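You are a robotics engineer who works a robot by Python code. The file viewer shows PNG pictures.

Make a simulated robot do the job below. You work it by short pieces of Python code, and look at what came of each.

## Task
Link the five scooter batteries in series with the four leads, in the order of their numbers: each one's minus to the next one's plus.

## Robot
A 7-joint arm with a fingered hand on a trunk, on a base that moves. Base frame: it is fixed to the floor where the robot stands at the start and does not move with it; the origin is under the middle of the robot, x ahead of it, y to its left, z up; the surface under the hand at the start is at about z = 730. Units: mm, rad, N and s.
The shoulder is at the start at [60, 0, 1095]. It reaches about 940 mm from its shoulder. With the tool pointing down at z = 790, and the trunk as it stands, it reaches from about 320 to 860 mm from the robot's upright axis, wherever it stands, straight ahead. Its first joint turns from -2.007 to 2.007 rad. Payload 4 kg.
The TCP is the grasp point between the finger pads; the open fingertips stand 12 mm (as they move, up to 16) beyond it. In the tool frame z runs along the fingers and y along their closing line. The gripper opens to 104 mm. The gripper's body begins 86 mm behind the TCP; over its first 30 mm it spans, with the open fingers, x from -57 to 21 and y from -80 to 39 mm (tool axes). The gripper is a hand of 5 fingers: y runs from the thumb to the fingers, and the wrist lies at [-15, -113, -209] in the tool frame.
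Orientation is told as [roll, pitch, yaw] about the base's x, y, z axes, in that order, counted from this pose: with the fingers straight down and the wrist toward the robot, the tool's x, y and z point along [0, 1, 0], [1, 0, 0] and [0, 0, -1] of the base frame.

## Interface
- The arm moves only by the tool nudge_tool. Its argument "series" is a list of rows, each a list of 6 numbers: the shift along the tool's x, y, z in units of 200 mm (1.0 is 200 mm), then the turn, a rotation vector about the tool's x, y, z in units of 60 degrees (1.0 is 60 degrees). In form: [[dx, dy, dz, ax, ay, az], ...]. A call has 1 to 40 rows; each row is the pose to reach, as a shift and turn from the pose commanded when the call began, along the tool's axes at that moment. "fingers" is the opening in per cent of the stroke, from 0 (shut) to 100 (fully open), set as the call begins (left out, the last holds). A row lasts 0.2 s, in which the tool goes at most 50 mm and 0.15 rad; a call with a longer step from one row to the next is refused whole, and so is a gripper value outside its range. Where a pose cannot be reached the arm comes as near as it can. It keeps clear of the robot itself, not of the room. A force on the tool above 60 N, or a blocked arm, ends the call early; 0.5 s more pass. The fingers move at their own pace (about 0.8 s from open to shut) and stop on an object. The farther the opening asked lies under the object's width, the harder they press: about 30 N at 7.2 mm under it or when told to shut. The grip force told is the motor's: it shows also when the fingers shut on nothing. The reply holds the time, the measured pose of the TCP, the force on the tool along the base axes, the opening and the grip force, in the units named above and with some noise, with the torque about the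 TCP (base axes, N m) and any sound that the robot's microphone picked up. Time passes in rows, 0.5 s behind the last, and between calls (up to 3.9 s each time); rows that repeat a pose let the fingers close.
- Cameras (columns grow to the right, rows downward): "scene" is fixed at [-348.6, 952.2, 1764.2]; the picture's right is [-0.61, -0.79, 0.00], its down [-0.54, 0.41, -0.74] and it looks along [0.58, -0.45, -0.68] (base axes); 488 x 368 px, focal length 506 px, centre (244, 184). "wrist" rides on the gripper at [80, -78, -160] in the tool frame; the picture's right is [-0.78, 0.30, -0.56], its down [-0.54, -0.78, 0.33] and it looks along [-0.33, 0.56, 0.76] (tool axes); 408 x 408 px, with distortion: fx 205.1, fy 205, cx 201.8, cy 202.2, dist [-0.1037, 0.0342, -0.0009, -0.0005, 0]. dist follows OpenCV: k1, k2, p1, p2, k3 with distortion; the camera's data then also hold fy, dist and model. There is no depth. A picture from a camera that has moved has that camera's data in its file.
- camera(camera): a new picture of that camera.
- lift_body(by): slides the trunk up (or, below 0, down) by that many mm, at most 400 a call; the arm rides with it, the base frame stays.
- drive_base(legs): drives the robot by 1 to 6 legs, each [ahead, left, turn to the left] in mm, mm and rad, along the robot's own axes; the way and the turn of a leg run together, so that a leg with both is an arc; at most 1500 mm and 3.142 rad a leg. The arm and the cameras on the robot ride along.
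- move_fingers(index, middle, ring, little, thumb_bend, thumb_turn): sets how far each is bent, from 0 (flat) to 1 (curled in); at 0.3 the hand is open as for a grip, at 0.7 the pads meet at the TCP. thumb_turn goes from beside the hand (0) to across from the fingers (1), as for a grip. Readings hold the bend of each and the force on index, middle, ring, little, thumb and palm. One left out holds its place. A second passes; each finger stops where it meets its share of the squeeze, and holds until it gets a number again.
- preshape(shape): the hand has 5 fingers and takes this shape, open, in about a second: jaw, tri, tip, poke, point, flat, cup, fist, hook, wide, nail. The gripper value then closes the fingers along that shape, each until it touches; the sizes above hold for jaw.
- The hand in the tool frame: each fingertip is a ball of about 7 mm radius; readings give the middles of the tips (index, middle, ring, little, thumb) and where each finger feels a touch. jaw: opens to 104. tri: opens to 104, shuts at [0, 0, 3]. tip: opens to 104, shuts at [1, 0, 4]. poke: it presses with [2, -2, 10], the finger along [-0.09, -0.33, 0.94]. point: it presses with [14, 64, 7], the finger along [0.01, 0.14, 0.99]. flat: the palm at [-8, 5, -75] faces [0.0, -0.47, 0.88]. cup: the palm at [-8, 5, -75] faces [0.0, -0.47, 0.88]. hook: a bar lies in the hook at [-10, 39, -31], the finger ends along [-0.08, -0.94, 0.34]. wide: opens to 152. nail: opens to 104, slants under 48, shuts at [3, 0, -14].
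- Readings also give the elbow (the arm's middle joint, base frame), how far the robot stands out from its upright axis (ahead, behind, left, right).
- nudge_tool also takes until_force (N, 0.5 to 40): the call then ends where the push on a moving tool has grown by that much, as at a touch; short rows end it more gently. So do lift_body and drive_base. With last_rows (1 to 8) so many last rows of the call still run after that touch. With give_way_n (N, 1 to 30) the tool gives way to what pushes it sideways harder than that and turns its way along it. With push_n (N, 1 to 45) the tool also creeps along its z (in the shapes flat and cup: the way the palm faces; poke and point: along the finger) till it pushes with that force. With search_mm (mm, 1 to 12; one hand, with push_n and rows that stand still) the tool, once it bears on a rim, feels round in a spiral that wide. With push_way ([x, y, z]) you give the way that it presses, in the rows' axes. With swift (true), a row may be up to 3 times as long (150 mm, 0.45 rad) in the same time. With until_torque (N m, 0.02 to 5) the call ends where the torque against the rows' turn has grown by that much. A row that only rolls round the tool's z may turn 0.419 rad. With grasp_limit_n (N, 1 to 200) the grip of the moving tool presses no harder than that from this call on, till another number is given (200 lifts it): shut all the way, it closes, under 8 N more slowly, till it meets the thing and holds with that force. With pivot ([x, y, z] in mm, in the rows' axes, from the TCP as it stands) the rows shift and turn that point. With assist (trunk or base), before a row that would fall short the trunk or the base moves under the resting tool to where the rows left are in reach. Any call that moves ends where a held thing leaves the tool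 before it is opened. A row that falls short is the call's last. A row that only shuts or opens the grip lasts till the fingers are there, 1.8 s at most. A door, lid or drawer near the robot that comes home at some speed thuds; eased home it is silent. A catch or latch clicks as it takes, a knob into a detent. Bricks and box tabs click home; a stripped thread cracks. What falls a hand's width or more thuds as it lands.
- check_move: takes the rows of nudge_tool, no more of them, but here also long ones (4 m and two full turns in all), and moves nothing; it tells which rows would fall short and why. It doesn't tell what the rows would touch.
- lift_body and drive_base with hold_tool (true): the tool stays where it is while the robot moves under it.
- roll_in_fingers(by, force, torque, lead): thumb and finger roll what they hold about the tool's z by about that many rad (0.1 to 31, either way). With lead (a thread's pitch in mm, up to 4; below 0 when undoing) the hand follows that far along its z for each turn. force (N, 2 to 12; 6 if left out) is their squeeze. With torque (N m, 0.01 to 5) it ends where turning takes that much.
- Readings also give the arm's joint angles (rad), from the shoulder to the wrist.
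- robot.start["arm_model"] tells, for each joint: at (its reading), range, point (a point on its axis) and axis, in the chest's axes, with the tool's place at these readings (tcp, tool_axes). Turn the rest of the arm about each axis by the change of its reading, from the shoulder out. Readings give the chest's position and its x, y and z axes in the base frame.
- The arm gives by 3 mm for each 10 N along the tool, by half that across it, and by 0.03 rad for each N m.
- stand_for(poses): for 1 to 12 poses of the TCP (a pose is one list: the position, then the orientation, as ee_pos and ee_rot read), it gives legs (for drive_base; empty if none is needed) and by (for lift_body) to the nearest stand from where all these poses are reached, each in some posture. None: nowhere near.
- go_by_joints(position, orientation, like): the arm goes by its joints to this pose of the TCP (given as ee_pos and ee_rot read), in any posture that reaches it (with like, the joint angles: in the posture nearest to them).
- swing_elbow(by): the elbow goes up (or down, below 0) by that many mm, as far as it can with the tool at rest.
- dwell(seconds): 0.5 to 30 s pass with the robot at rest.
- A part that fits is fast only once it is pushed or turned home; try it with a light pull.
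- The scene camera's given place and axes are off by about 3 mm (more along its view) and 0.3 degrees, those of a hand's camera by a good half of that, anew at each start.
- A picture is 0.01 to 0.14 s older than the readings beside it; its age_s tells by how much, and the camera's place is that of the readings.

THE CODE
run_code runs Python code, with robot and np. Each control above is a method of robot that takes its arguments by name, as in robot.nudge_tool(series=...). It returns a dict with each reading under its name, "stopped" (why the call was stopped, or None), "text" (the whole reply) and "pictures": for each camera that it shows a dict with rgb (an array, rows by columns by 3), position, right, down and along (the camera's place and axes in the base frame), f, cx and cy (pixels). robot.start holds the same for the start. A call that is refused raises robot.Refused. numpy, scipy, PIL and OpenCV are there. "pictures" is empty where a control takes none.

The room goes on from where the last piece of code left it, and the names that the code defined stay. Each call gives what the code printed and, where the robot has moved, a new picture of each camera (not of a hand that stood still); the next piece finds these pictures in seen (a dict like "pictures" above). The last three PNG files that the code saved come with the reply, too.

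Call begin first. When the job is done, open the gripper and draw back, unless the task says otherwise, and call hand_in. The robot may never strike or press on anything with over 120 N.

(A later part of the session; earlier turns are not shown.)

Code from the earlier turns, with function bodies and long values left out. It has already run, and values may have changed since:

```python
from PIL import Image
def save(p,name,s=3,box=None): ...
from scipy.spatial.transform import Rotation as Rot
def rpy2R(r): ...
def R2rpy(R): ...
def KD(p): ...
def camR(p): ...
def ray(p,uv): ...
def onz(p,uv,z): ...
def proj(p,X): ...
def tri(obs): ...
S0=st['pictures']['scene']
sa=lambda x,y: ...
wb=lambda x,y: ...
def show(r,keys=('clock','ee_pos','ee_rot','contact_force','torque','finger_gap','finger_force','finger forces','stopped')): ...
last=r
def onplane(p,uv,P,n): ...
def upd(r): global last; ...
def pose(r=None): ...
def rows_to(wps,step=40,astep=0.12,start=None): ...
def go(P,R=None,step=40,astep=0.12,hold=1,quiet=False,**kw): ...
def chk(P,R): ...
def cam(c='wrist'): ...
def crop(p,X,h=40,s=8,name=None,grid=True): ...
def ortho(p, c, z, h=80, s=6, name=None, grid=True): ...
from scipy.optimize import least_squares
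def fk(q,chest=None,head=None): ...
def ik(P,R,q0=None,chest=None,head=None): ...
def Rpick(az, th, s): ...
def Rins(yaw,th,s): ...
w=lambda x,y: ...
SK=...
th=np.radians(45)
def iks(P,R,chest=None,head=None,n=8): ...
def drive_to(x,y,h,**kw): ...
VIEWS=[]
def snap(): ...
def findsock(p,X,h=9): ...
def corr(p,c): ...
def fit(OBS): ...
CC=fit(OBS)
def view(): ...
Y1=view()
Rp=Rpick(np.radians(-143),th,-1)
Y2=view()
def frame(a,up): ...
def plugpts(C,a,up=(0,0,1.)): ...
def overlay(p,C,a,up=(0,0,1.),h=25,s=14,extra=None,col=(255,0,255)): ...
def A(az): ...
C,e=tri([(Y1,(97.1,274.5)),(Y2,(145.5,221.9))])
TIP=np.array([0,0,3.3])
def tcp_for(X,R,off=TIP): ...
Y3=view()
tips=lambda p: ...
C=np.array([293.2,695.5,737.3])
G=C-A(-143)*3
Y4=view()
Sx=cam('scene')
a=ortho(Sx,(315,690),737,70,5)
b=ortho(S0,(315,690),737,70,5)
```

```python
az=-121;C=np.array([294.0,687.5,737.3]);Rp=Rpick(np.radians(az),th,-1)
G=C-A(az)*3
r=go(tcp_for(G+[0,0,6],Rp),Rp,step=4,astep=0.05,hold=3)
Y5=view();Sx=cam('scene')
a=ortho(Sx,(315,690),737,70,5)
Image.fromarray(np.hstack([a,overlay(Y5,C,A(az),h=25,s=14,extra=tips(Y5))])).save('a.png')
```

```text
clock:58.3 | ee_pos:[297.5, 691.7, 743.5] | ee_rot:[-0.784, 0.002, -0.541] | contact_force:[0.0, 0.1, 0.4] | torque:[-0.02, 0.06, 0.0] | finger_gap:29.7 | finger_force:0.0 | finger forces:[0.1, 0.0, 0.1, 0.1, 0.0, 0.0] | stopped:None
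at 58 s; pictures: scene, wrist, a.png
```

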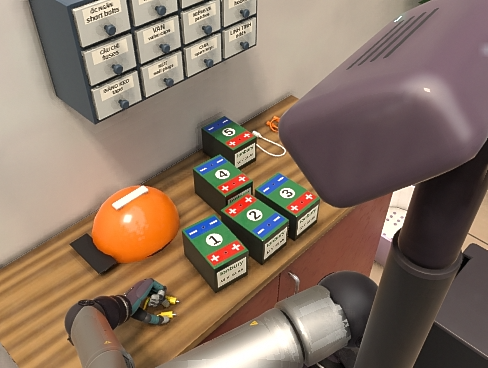

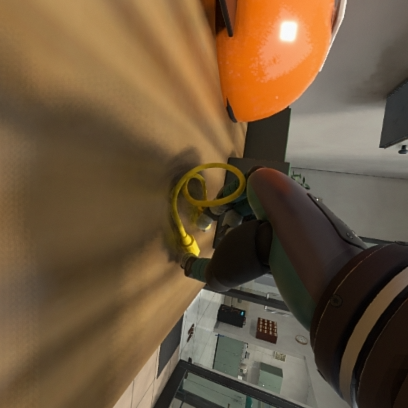

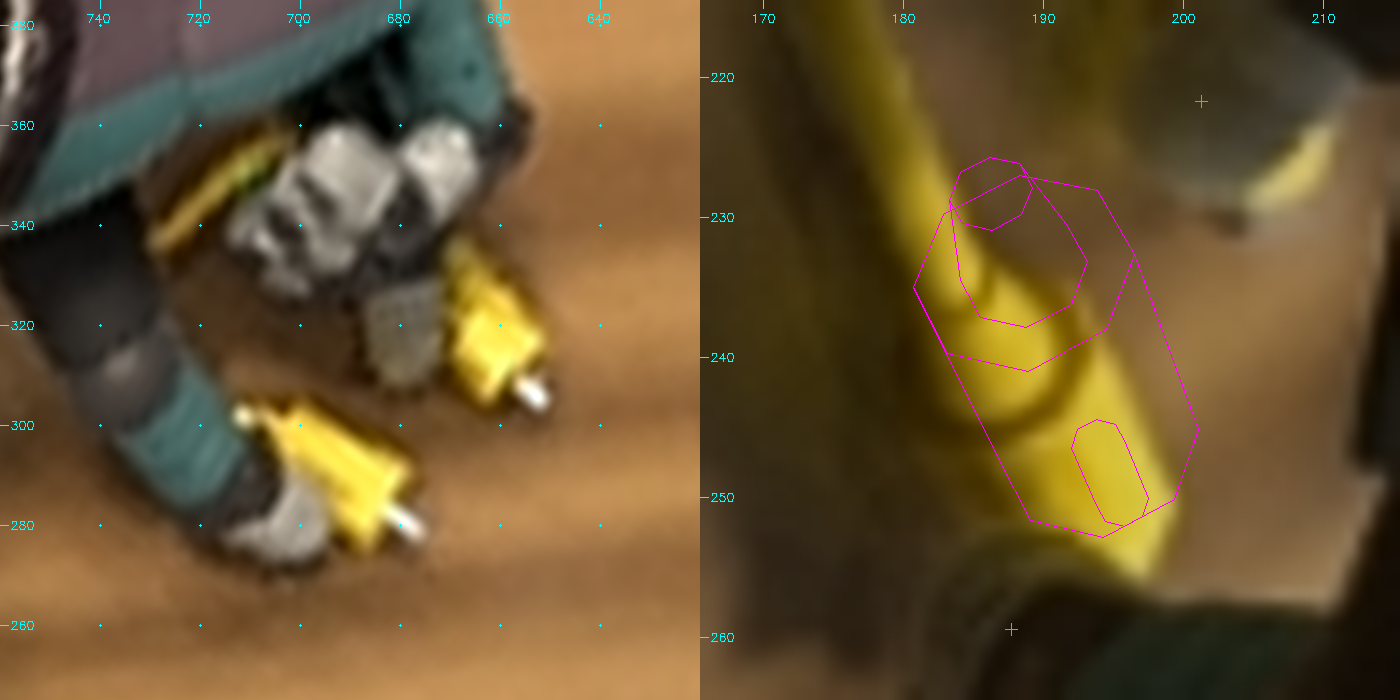

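```python
r1=onz(Y5,(186.5,239.7),737.3);f1=onz(Y5,(193.2,251.5),737.3);print(r1,f1,np.degrees(np.arctan2(*(f1-r1)[1::-1])))
# scene correction from sockets
SOBS=[(n,sa(x,y)) for n,(x,y) in {'1+':(463,690),'1-':(373,589),'2+':(522,501),'2-':(636,579),'3+':(767,488),'3-':(654,417),'4+':(496,414),'4-':(406,340),'5+':(519,237)}.items()]
SOBS=[(n,findsock(S0,SK[n])[1]) for n,_ in SOBS]
s=least_squares(lambda c:np.r_[np.concatenate([(proj(corr(S0,c),SK[n])[0]-uv)/.2 for n,uv in SOBS]),c[:3]/3,c[3:]/5],np.zeros(6),loss='soft_l1');CS=s.x;print(CS,s.fun*.2)
def sview(): return corr(cam('scene'),CS)
Sx=corr(Sx,CS)
az=-126;C=np.array([287,690.0,737.3])
Image.fromarray(np.hstack([overlay(Sx,C,A(az),h=14,s=25),overlay(Y5,C,A(az),h=25,s=14,extra=tips(Y5))])).save('a.png')
```

```text
[295.33 701.41 737.3 ] [281.73 675.57 737.3 ] -117.75496262564327
[ 1.78  0.35 -1.4   0.83 -1.   -8.07] [ 0.04  0.06  0.04 -0.08  0.01 -0.1   0.07  0.14 -0.05 -0.03  0.18 -0.   -0.12  0.04 -0.08 -0.01 -0.06 -0.01  0.12  0.02 -0.09  0.03 -0.04 -0.32]
at 58 s; pictures: a.png
```

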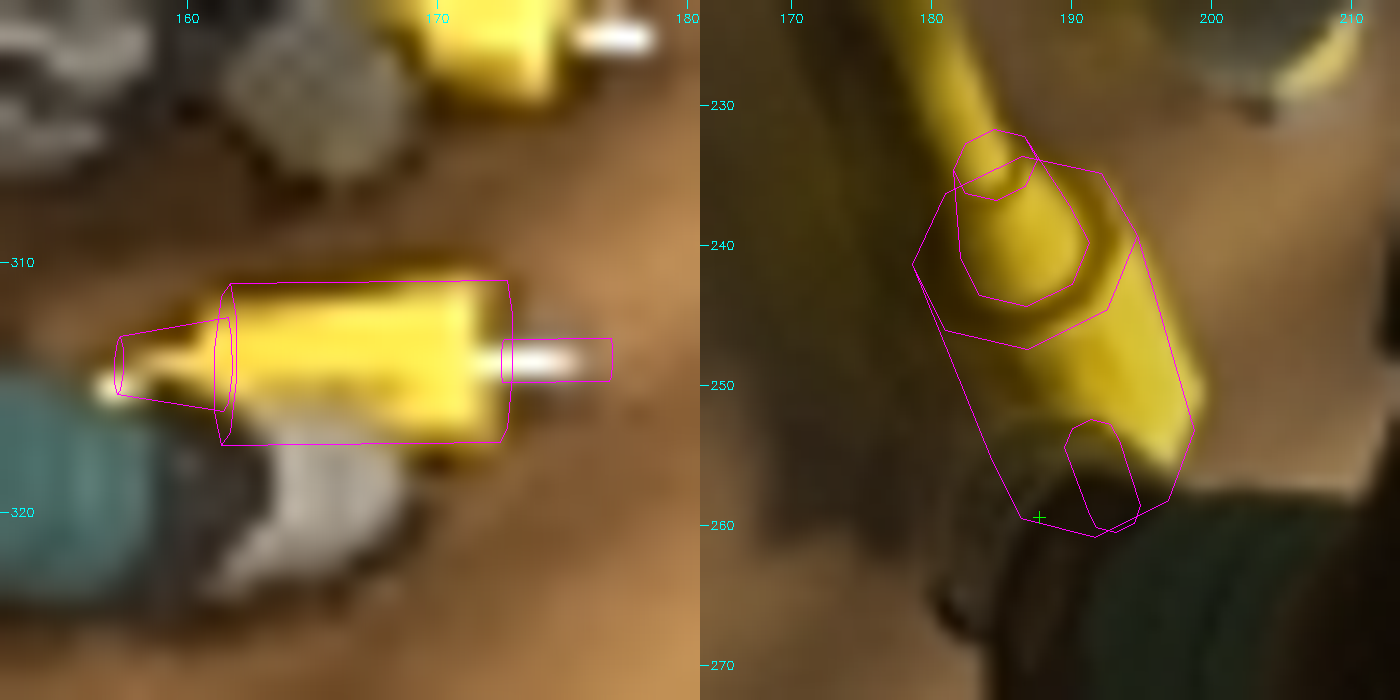

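```python
az=-123;C=np.array([288.5,692.0,737.3]);Rp=Rpick(np.radians(az),th,-1)
G=C-A(az)*2.5
go(tcp_for(G+[0,0,5],Rp),Rp,step=4,astep=0.05,hold=1)
go(tcp_for(G+[0,0,-1],Rp),Rp,step=1.5,hold=1,until_force=2)
Y6=view();print(tips(Y6))
r=upd(robot.nudge_tool(series=[[0]*6]*8,fingers=0,grasp_limit_n=10));show(r);print(r['fingertips'])
Y7=view();Sx=sview()
Image.fromarray(np.hstack([overlay(Sx,C,A(az),h=14,s=20),overlay(Y6,C,A(az),h=28,s=10,extra=tips(Y6)),overlay(Y7,C,A(az),h=28,s=10,extra=tips(Y7))])).save('a.png')
```

```text
clock:59.1 | ee_pos:[292.0, 694.4, 746.2] | ee_rot:[-0.786, 0.001, -0.572] | contact_force:[0.8, 0.7, 0.4] | torque:[-0.01, -0.02, 0.0] | finger_gap:29.7 | finger_force:0.2 | finger forces:[0.0, 0.0, 0.0, 0.0, 0.0, 0.0] | stopped:None
clock:61.2 | ee_pos:[291.1, 697.5, 741.5] | ee_rot:[-0.787, 0.003, -0.571] | contact_force:[-0.8, 1.2, -0.7] | torque:[-0.02, -0.03, -0.02] | finger_gap:24.5 | finger_force:10.8 | finger forces:[4.5, 0.0, 0.0, 0.1, 4.5, 0.1] | stopped:stopped in row 7: the force on the tool changed by as much as was asked; the commanded pose now lies on the row's line, as far along as the tool got
[[300.29 690.17 739.13]
 [280.   704.46 739.98]]
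clock:63.0 | ee_pos:[291.2, 697.7, 741.9] | ee_rot:[-0.785, 0.002, -0.574] | contact_force:[0.2, 1.5, 1.1] | torque:[0.05, 0.01, 0.02] | finger_gap:17.7 | finger_force:4.4 | finger forces:[2.1, 0.0, 0.1, 0.0, 2.6, 0.1] | stopped:None
[[0.9, 13.0, 3.5], [-8.1, -3.3, -56.0], [-24.9, -4.8, -63.6], [-36.8, -5.8, -69.1], [0.4, -14.9, 1.6]]
at 63 s; pictures: scene, wrist, a.png
```

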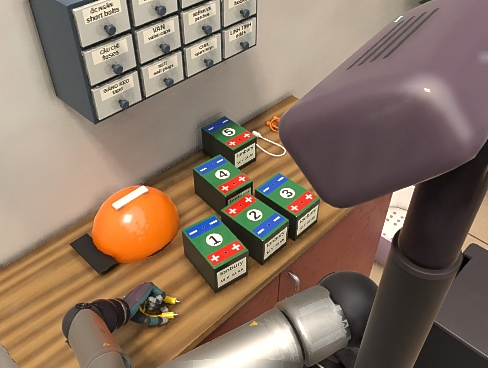

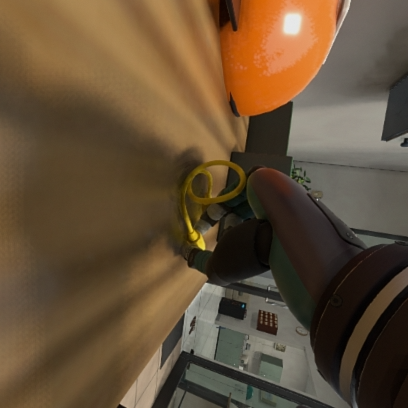

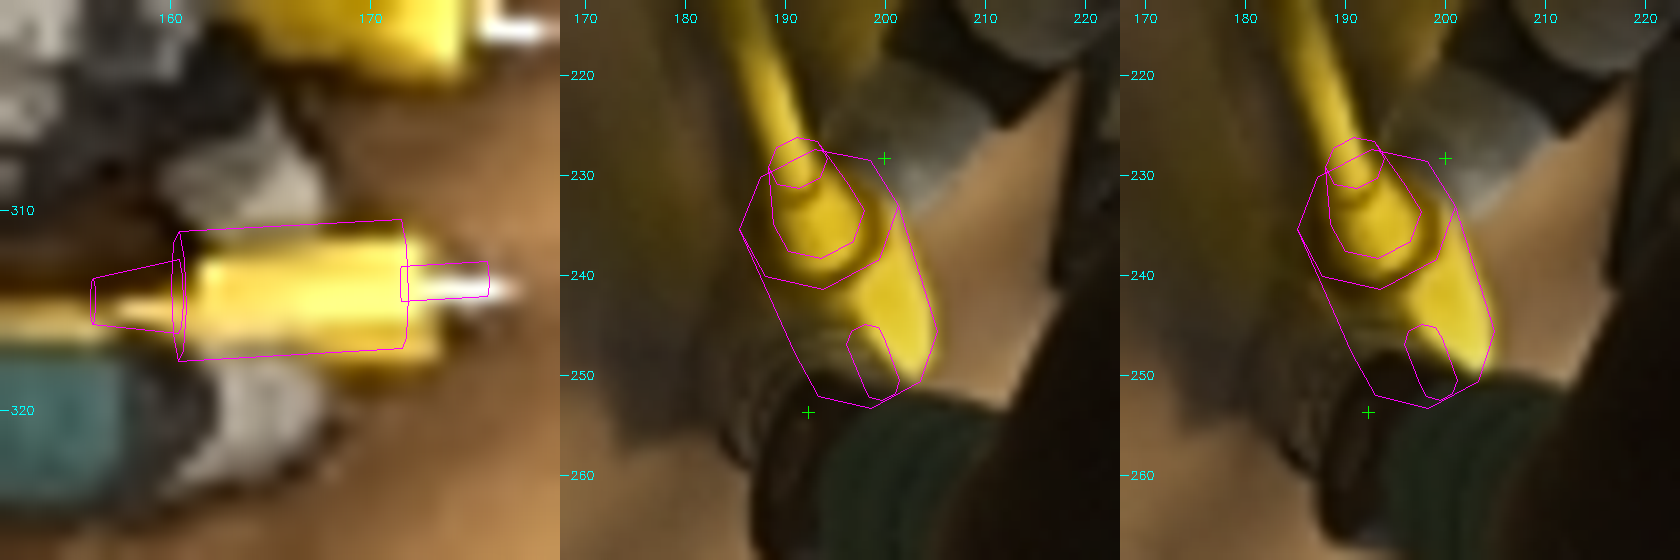

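```python
r=upd(robot.nudge_tool(series=[[0]*6]*6,fingers=0,grasp_limit_n=25));show(r);print(r['fingertips'])
Y7=view()
P,R=pose()
Ct=R.T@(C+A(az)*2.5+[-1,0,0]-P); at=R.T@A(az); ut=R.T@np.array([0,0,1.]); print(Ct,at)
r=go(P+[0,0,40],R,step=8,hold=3);print(r['fingertips'])
Y8=view();Sx=sview()
def inhand(p,ref=None,**k):
    ref=ref or p
    return overlay(p,ref['P']+ref['R']@Ct,ref['R']@at,ref['R']@ut,**k)
Image.fromarray(np.hstack([inhand(Sx,Y8,h=14,s=20),inhand(Y7,h=28,s=10,extra=tips(Y7)),inhand(Y8,h=28,s=10,extra=tips(Y8))])).save('a.png')
```

```text
clock:64.7 | ee_pos:[290.6, 696.6, 741.8] | ee_rot:[-0.786, 0.0, -0.575] | contact_force:[0.0, 0.0, 0.8] | torque:[-0.03, 0.01, -0.04] | finger_gap:11.5 | finger_force:13.9 | finger forces:[12.6, 0.1, 0.0, 0.1, 11.9, 0.0] | stopped:None
[[2.4, 10.7, 4.4], [-8.4, -2.2, -58.5], [-25.1, -4.1, -64.5], [-36.6, -4.9, -70.0], [-1.2, -12.5, 1.8]]
[-2.5  -0.1   8.87] [-0.71 -0.    0.71]
clock:66.6 | ee_pos:[291.3, 698.3, 780.7] | ee_rot:[-0.787, 0.002, -0.571] | contact_force:[0.1, -0.2, 0.3] | torque:[-0.02, -0.03, -0.02] | finger_gap:9.1 | finger_force:10.9 | finger forces:[10.5, 0.0, 0.0, 0.1, 10.3, 0.0] | stopped:None
[[0.4, 11.0, 3.9], [-8.4, -2.2, -58.5], [-25.1, -2.9, -65.9], [-37.5, -4.8, -71.4], [-1.3, -13.0, 3.2]]
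at 67 s; pictures: scene, wrist, a.png
```

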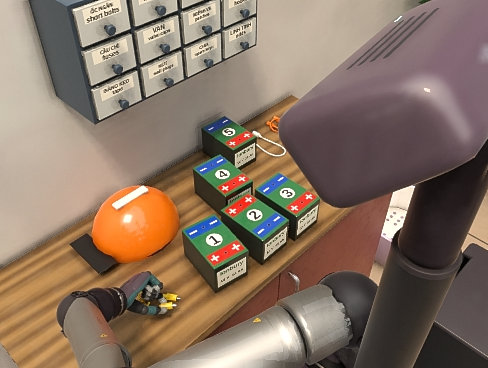

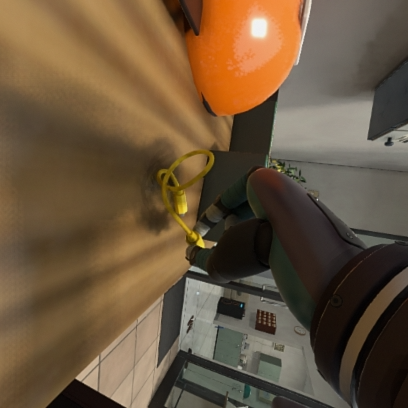

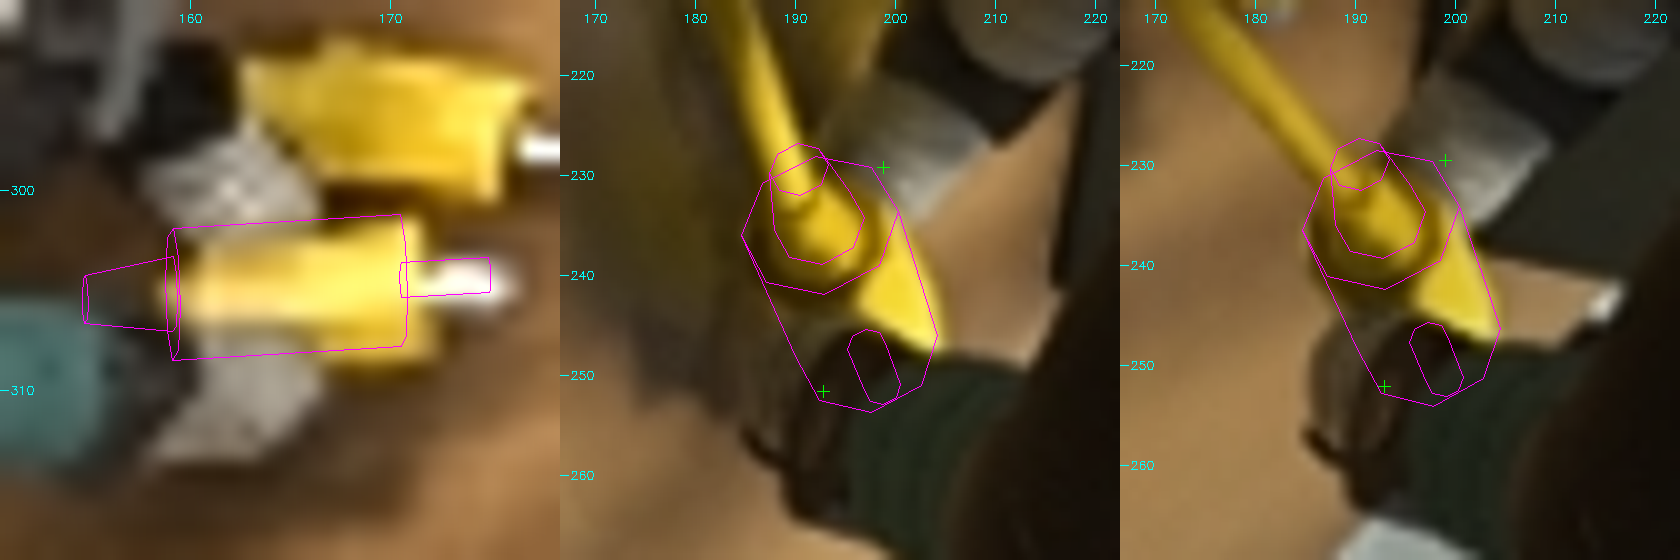

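```python
go([310,690,880],rpy2R([-0.4,0,-0.45]),step=20,astep=0.08,quiet=True)
r=go([320,670,930],rpy2R([0.4,0,-0.2]),step=20,astep=0.08,hold=3); print(r['joint angles'],r['elbow'])
Y9=view();Sx=sview()
Image.fromarray(np.hstack([crop(Sx,(320,670,830),70,4),inhand(Y9,h=28,s=10,extra=tips(Y9))])).save('a.png')
```

```text
clock:71.4 | ee_pos:[319.7, 669.8, 931.9] | ee_rot:[0.405, 0.002, -0.199] | contact_force:[-0.1, 0.1, -0.8] | torque:[-0.01, 0.01, -0.04] | finger_gap:9.0 | finger_force:10.9 | finger forces:[9.9, 0.0, 0.1, 0.0, 10.0, 0.1] | stopped:None
[0.141, 0.333, 0.178, 2.309, -0.12, -0.239, 0.618] [24.0, 551.6, 1424.8]
at 72 s; pictures: scene, wrist, a.png
```

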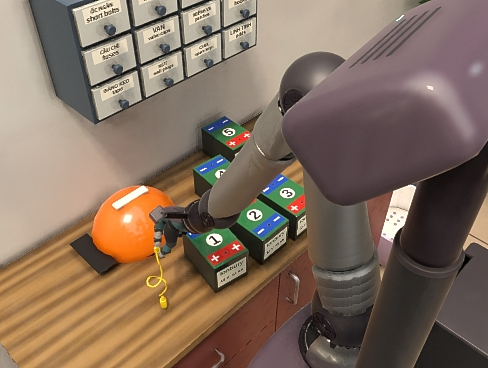

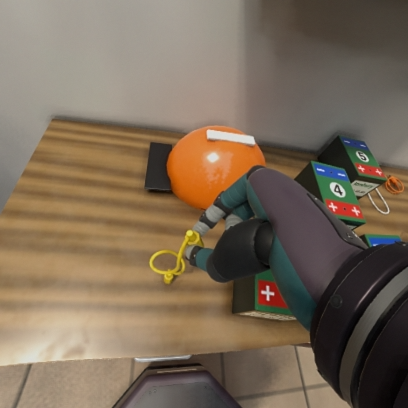

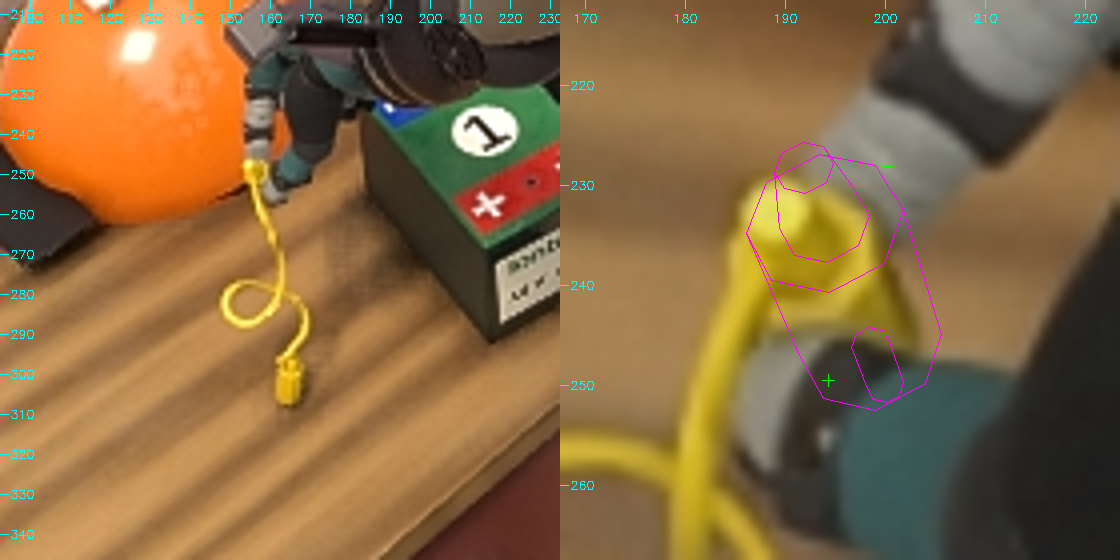

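```python
r=go([340,660,1080],Rins(0.0,th,-1),step=20,astep=0.08,hold=6); print(r['joint angles'],r['elbow'],r['fingertips'])
Y9=view();Sx=sview()
Image.fromarray(np.hstack([crop(Sx,(330,670,960),70,4),inhand(Y9,h=28,s=10,extra=tips(Y9))])).save('a.png')
```

```text
clock:77.3 | ee_pos:[339.3, 659.2, 1080.0] | ee_rot:[0.782, -0.002, -0.004] | contact_force:[0.7, -0.3, -0.2] | torque:[-0.01, 0.03, 0.01] | finger_gap:8.6 | finger_force:11.1 | finger forces:[9.4, 0.0, 0.0, 0.0, 9.7, 0.0] | stopped:None
[1.501, 0.909, 1.662, 2.126, -0.881, 0.335, 0.939] [-31.1, 278.5, 1308.5] [[0.4, 11.0, 3.9], [-8.4, -2.2, -58.5], [-25.5, -4.3, -65.6], [-37.5, -4.8, -71.4], [-1.0, -12.3, 3.0]]
at 78 s; pictures: scene, wrist, a.png
```

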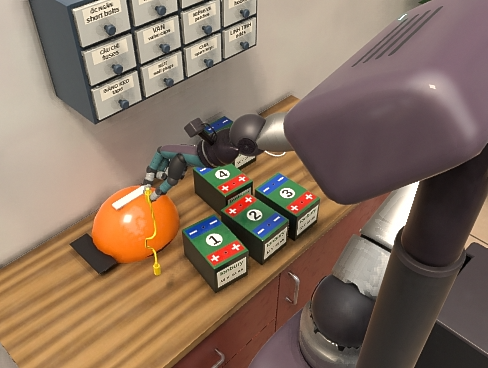

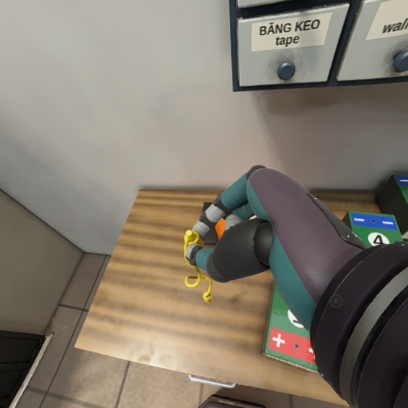

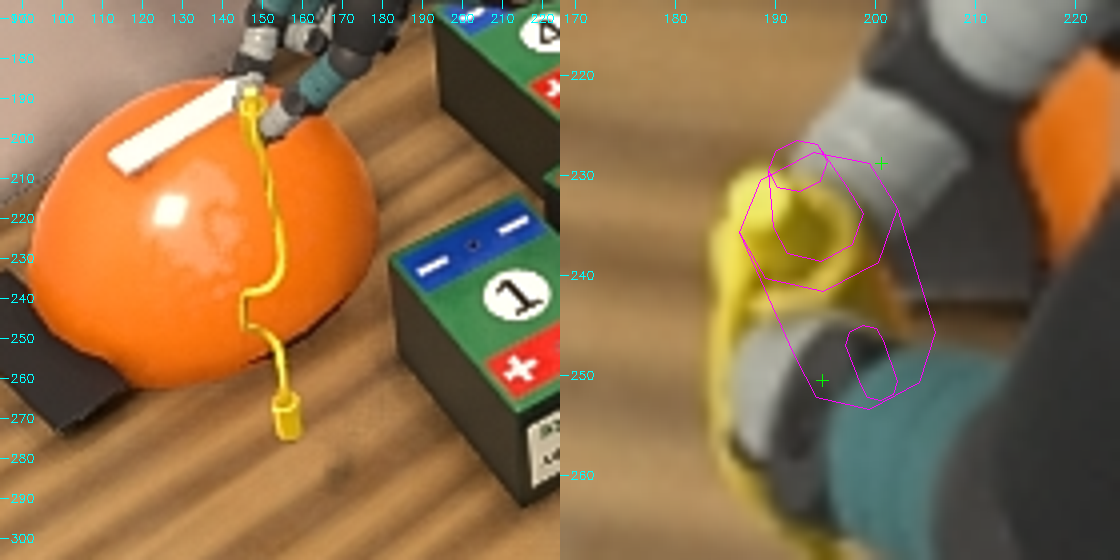

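```python
allv=[corr(v,CC) for v in VIEWS]+[Y1,Y2,Y3,Y4,Y5,Y6,Y7,Y8,Y9]
MT=np.mean([v['R'].T@(v['position']-v['P']) for v in allv],0)
MR=Rot.from_matrix([v['R'].T@camR(v) for v in allv]).mean().as_matrix()
print(MT,np.std([v['R'].T@(v['position']-v['P']) for v in allv],0))
def fixp(p):
    p['R']=camR(p)@MR.T; p['P']=p['position']-p['R']@MT; return p
def view(): return fixp(corr(robot.camera(camera='wrist')['pictures']['wrist'],CC))
for v in [Y1,Y2,Y3,Y4,Y5,Y6,Y7,Y8,Y9]: fixp(v)
Image.fromarray(np.vstack([np.hstack([inhand(Sx,Y9,h=14,s=20,extra=tips(Y9)),crop(Sx,Y9['P']+Y9['R']@Ct,14,20)]),np.hstack([inhand(Y8,h=20,s=14,extra=tips(Y8)),inhand(Y9,h=20,s=14,extra=tips(Y9))])])).save('a.png')
```

```text
[  80.49  -80.15 -161.58] [0.75 1.08 0.91]
at 78 s; pictures: a.png
```

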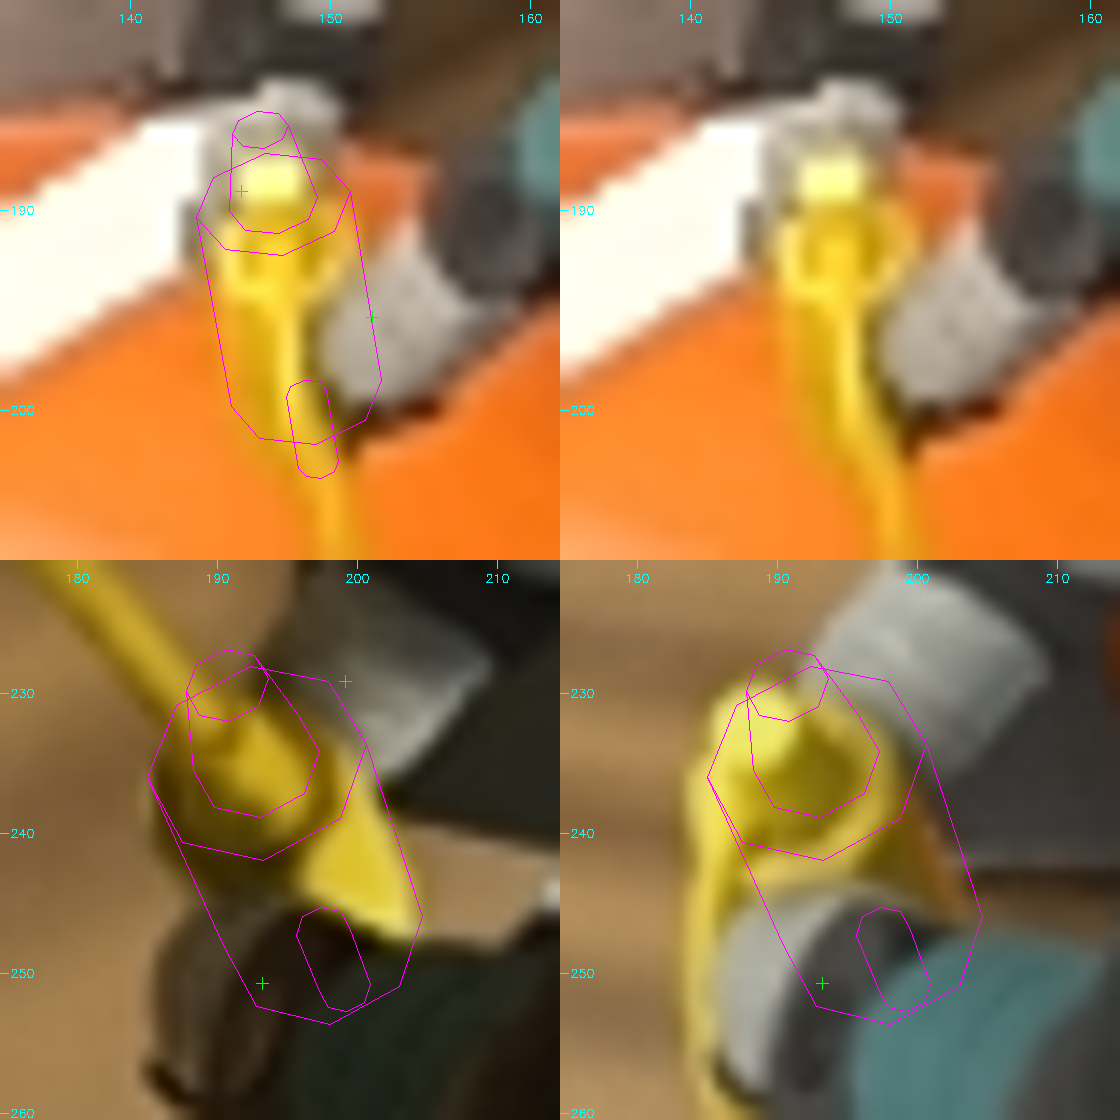

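```python
Xr,e=tri([(Y9,(191.3,236.3)),(Sx,(147.1,192.2))]);print(Y9['R'].T@(Xr-Y9['P']),e, Ct-at*13)
Xb,e=tri([(Y9,(207,297)),(Sx,(156,270))]);print(Xb,e,Xb-Y9['P'])
off=Xb-Y9['P']
tgt=np.array([350,520,827+23+25])-off
go([340,660,max(1100,tgt[2])],Rins(0.0,th,-1),step=15,quiet=True)
r=go(tgt,Rins(0.0,th,-1),step=12,hold=6);print(r['joint angles'],r['elbow'])
Y9=view();Sx=sview()
Image.fromarray(np.hstack([crop(Sx,(350,520,960),70,4),crop(Y9,(200,260),70,4)])).save('a.png')
```

```text
[ 4.94 -0.65  4.22] [0.9, 0.9] [ 6.68 -0.09 -0.32]
[331.67 680.67 850.35] [0.9, 0.9] [  -7.34   19.94 -228.98]
clock:83.4 | ee_pos:[357.2, 499.2, 1103.6] | ee_rot:[0.785, 0.001, -0.003] | contact_force:[0.1, -0.3, 0.3] | torque:[0.01, -0.02, 0.0] | finger_gap:8.6 | finger_force:11.4 | finger forces:[9.2, 0.0, 0.0, 0.0, 9.6, 0.0] | stopped:None
[1.689, 1.265, 1.798, 1.855, -0.773, 0.808, 0.492] [-83.9, 217.3, 1201.3]
at 84 s; pictures: scene, wrist, a.png
```

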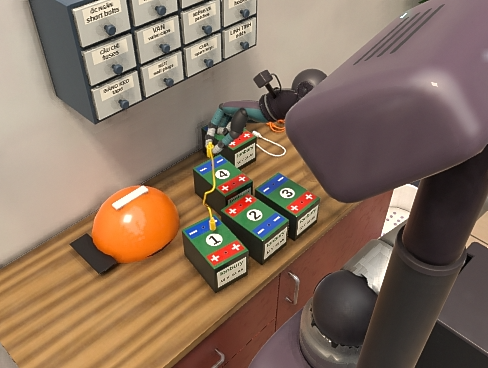

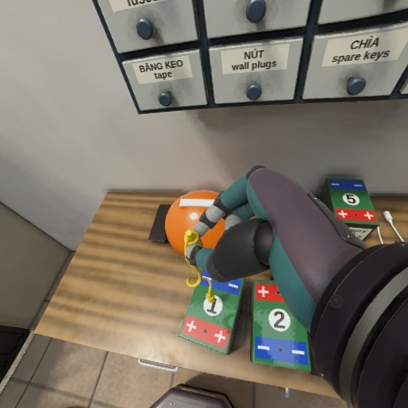

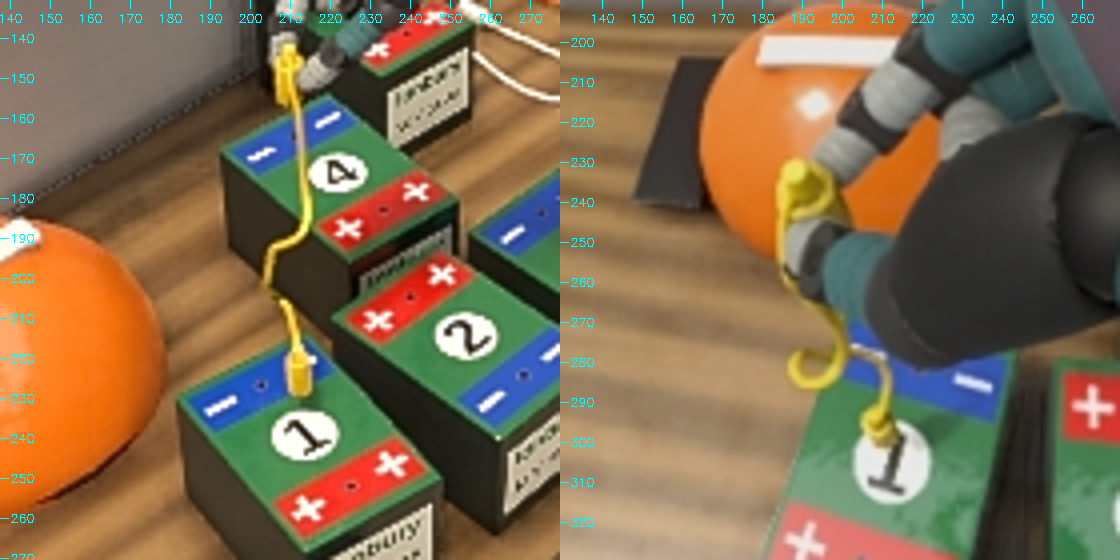

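```python
Ct=np.array([4.94,-0.65,4.22])+at*13
Image.fromarray(np.vstack([np.hstack([inhand(Sx,Y9,h=14,s=20,extra=tips(Y9)),crop(Sx,Y9['P']+Y9['R']@Ct,14,20)]),np.hstack([inhand(Y9,h=20,s=14,extra=tips(Y9)),crop(Y9,Y9['P']+Y9['R']@Ct,20,14)])])).save('a.png')
Xb,e=tri([(Y9,(209.3,296.5)),(Sx,(212,224))]);print(Xb,e,Xb-Y9['P']); print(last['fingertips'])
```

```text
[350.42 514.37 879.34] [1.4, 1.4] [  -7.03   15.95 -226.03]
[[0.4, 11.0, 3.9], [-8.4, -2.2, -58.5], [-25.5, -4.3, -65.6], [-37.5, -4.8, -71.4], [-1.0, -12.3, 3.0]]
at 84 s; pictures: a.png
```

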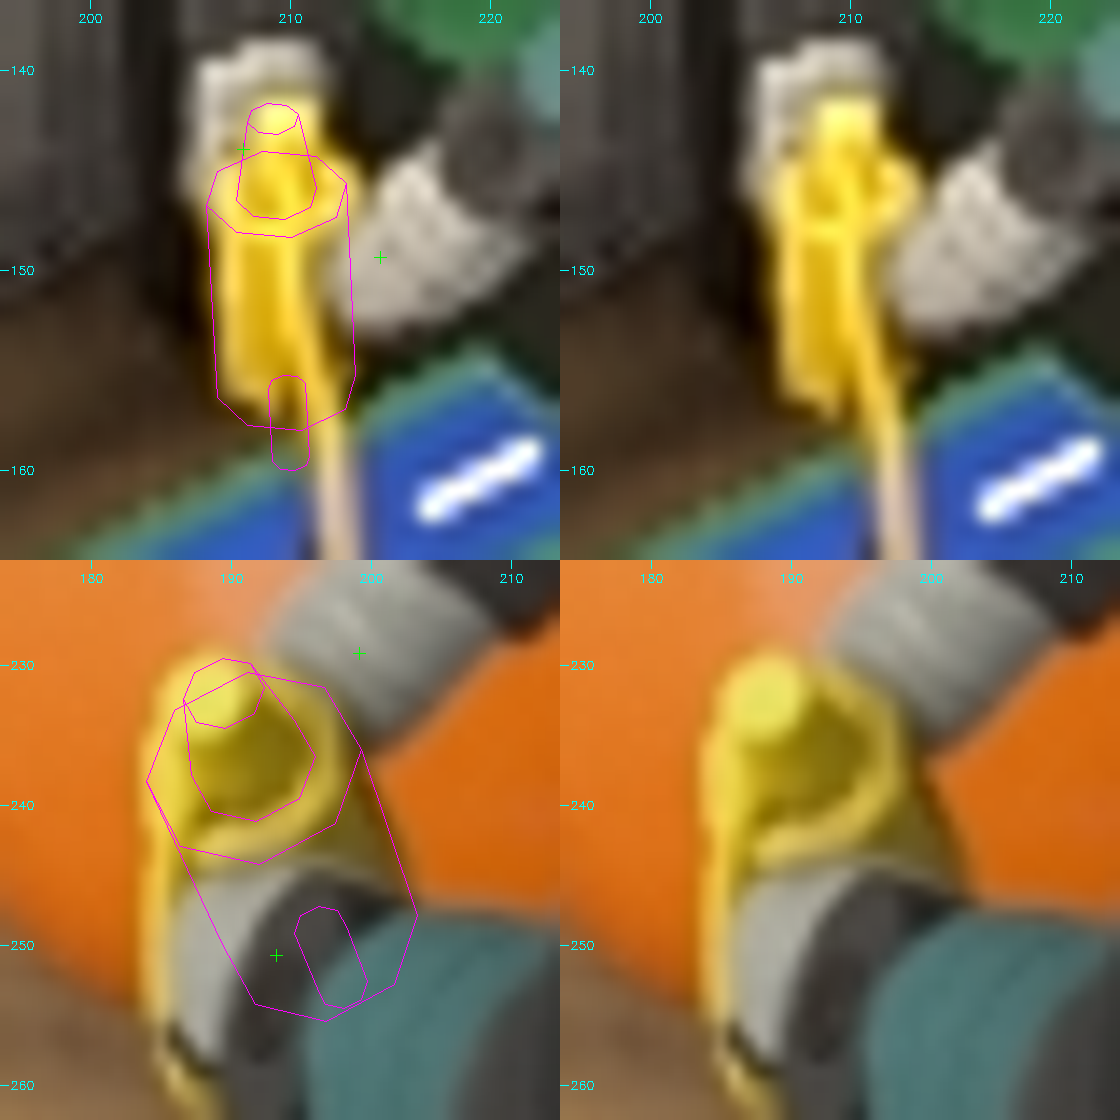

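```python
Ri=Rins(0.0,th,-1)
go([355,508,1076],Ri,step=8,hold=2,quiet=True)
go([358,470,1040],Ri,step=8,hold=2,quiet=True)
Sx=sview();a=crop(Sx,(350,500,900),70,4)
go([375,425,970],Ri,step=10,hold=3)
Y9=view();Sx=sview()
Image.fromarray(np.hstack([a,crop(Sx,(350,500,900),70,4),crop(Y9,(170,260),70,4)])).save('a.png')
```

```text
clock:90.3 | ee_pos:[373.6, 425.2, 969.4] | ee_rot:[0.786, -0.003, 0.004] | contact_force:[0.3, -0.4, -0.2] | torque:[-0.01, 0.01, 0.01] | finger_gap:8.6 | finger_force:11.0 | finger forces:[9.3, 0.1, 0.0, 0.1, 9.6, 0.1] | stopped:None
at 91 s; pictures: scene, wrist, a.png
```

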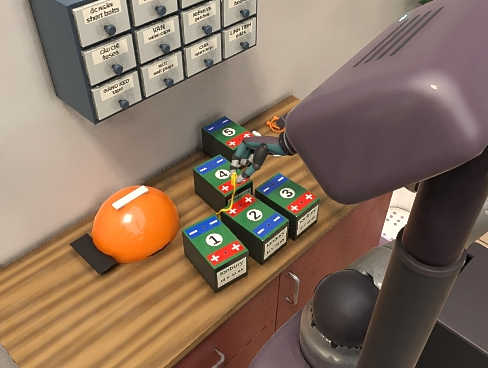

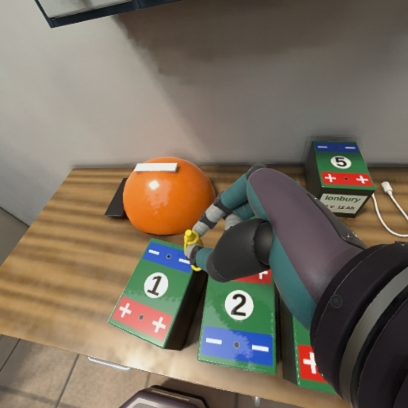

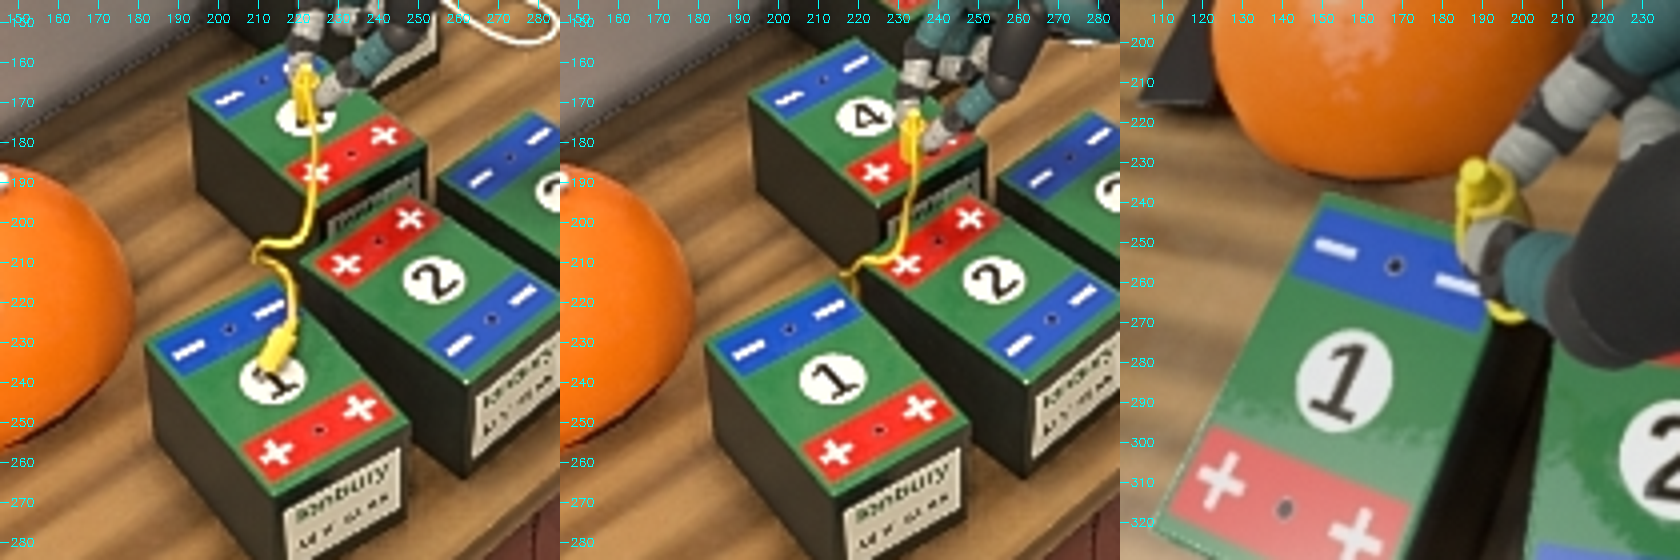

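```python
go([375,432,1030],Ri,step=8,hold=2)
go([375,432,1110],Ri,step=10,hold=2)
go([355,515,1110],Ri,step=10,hold=8)
Y9=view();Sx=sview()
Image.fromarray(np.hstack([crop(Sx,(350,520,960),70,4),crop(Y9,(200,260),70,4)])).save('a.png')
```

```text
clock:92.8 | ee_pos:[376.9, 434.9, 1031.1] | ee_rot:[0.782, -0.002, 0.005] | contact_force:[-0.1, -0.4, -0.4] | torque:[0.0, 0.0, -0.01] | finger_gap:8.6 | finger_force:11.4 | finger forces:[9.2, 0.0, 0.1, 0.0, 9.5, 0.0] | stopped:None
clock:95.0 | ee_pos:[374.8, 430.8, 1109.9] | ee_rot:[0.791, 0.006, -0.003] | contact_force:[0.2, 0.0, 0.3] | torque:[0.01, 0.0, 0.02] | finger_gap:8.6 | finger_force:11.3 | finger forces:[9.2, 0.1, 0.1, 0.1, 9.5, 0.0] | stopped:None
clock:98.6 | ee_pos:[354.4, 514.5, 1109.8] | ee_rot:[0.787, -0.001, -0.006] | contact_force:[-0.3, -0.2, -0.4] | torque:[0.03, 0.01, -0.01] | finger_gap:8.6 | finger_force:10.8 | finger forces:[9.2, 0.0, 0.0, 0.0, 9.4, 0.0] | stopped:None
at 99 s; pictures: scene, wrist, a.png
```

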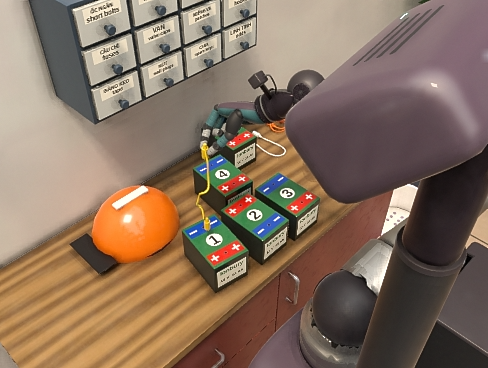

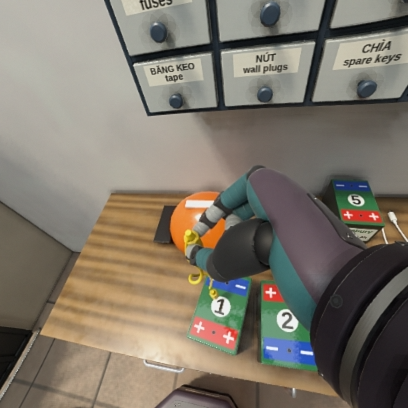

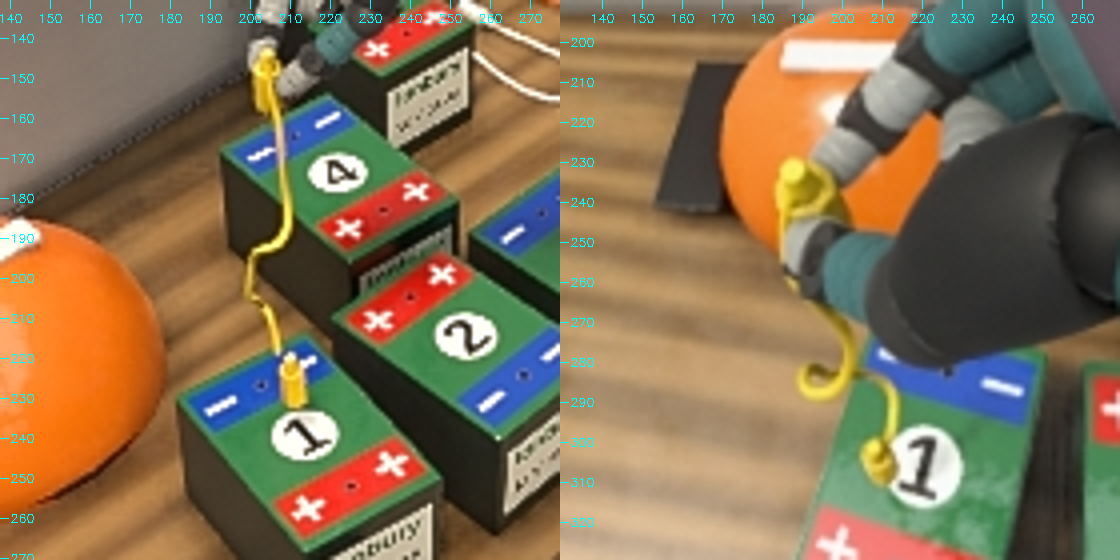

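```python
ims=[]
for P in [(345,522,1075),(345,508,1045),(345,500,1005),(348,495,960)]:
    go(P,Ri,step=8,hold=2,quiet=True); Sx=sview(); ims.append(crop(Sx,(350,500,890),50,4))
Y9=view()
Image.fromarray(np.hstack(ims)).save('a.png'); crop(Y9,(200,270),70,5,'b.png');
```

```text
at 111 s; pictures: scene, wrist, a.png, b.png
```

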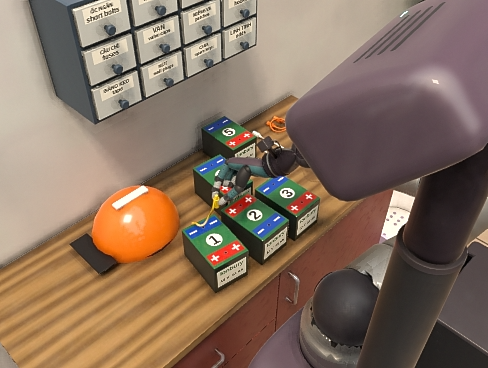

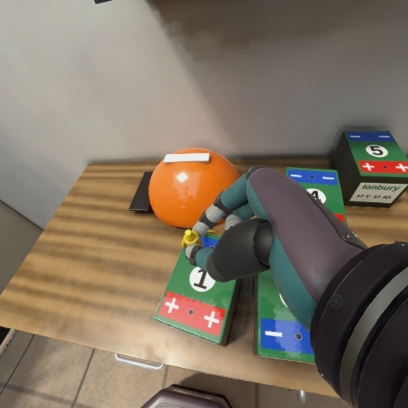

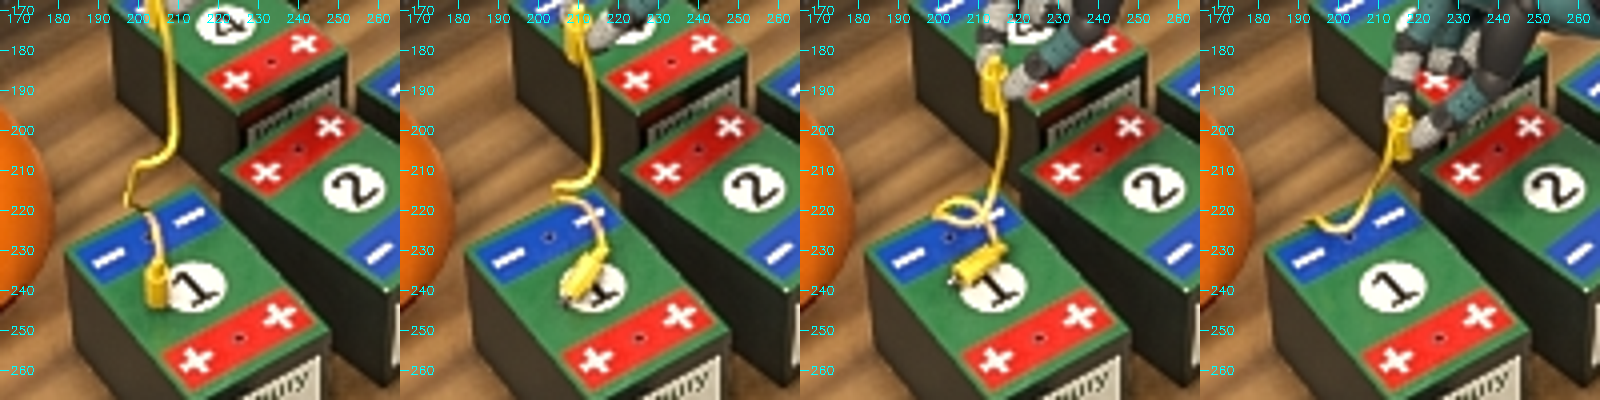

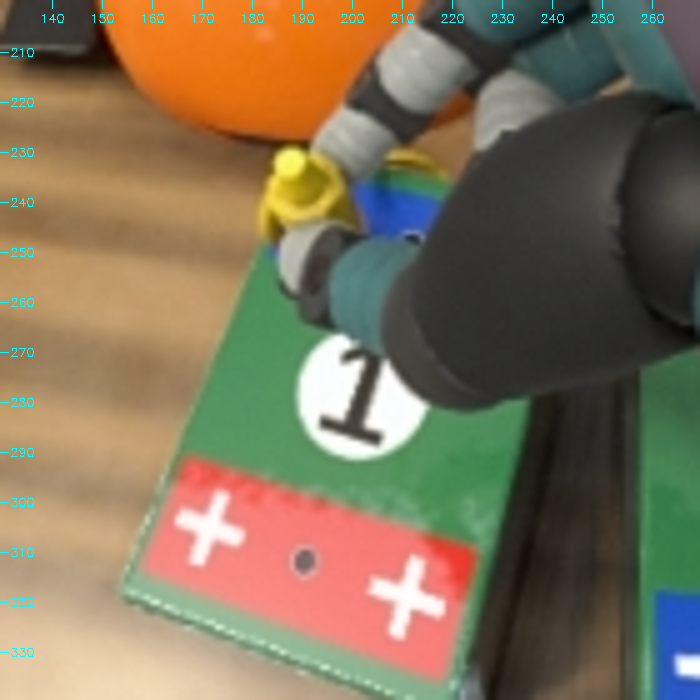

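```python
go([400,510,1000],Ri,step=8,hold=1,quiet=True)
go([430,515,1060],Ri,step=8,hold=1,quiet=True)
go([400,520,1115],Ri,step=10,hold=2)
Sx=sview(); ims=[crop(Sx,(350,560,930),80,3)]
go([320,620,1110],Ri,step=12,hold=3,quiet=True)
go([315,620,990],Ri,step=12,hold=4)
Sx=sview(); ims.append(crop(Sx,(320,620,860),80,3))
Y9=view();ims.append(inhand(Y9,h=20,s=12))
Image.fromarray(np.hstack(ims)).save('a.png')
```

```text
clock:118.9 | ee_pos:[399.0, 519.4, 1113.8] | ee_rot:[0.785, 0.002, 0.003] | contact_force:[-0.5, 0.3, -0.6] | torque:[-0.02, -0.01, 0.01] | finger_gap:8.6 | finger_force:11.1 | finger forces:[9.1, 0.0, 0.0, 0.0, 9.3, 0.0] | stopped:None
clock:125.3 | ee_pos:[316.0, 618.3, 992.3] | ee_rot:[0.784, 0.002, -0.005] | contact_force:[0.2, 0.2, -1.1] | torque:[0.0, 0.02, 0.03] | finger_gap:8.5 | finger_force:11.6 | finger forces:[9.2, 0.0, 0.0, 0.0, 9.1, 0.1] | stopped:None
at 126 s; pictures: scene, wrist, a.png
```

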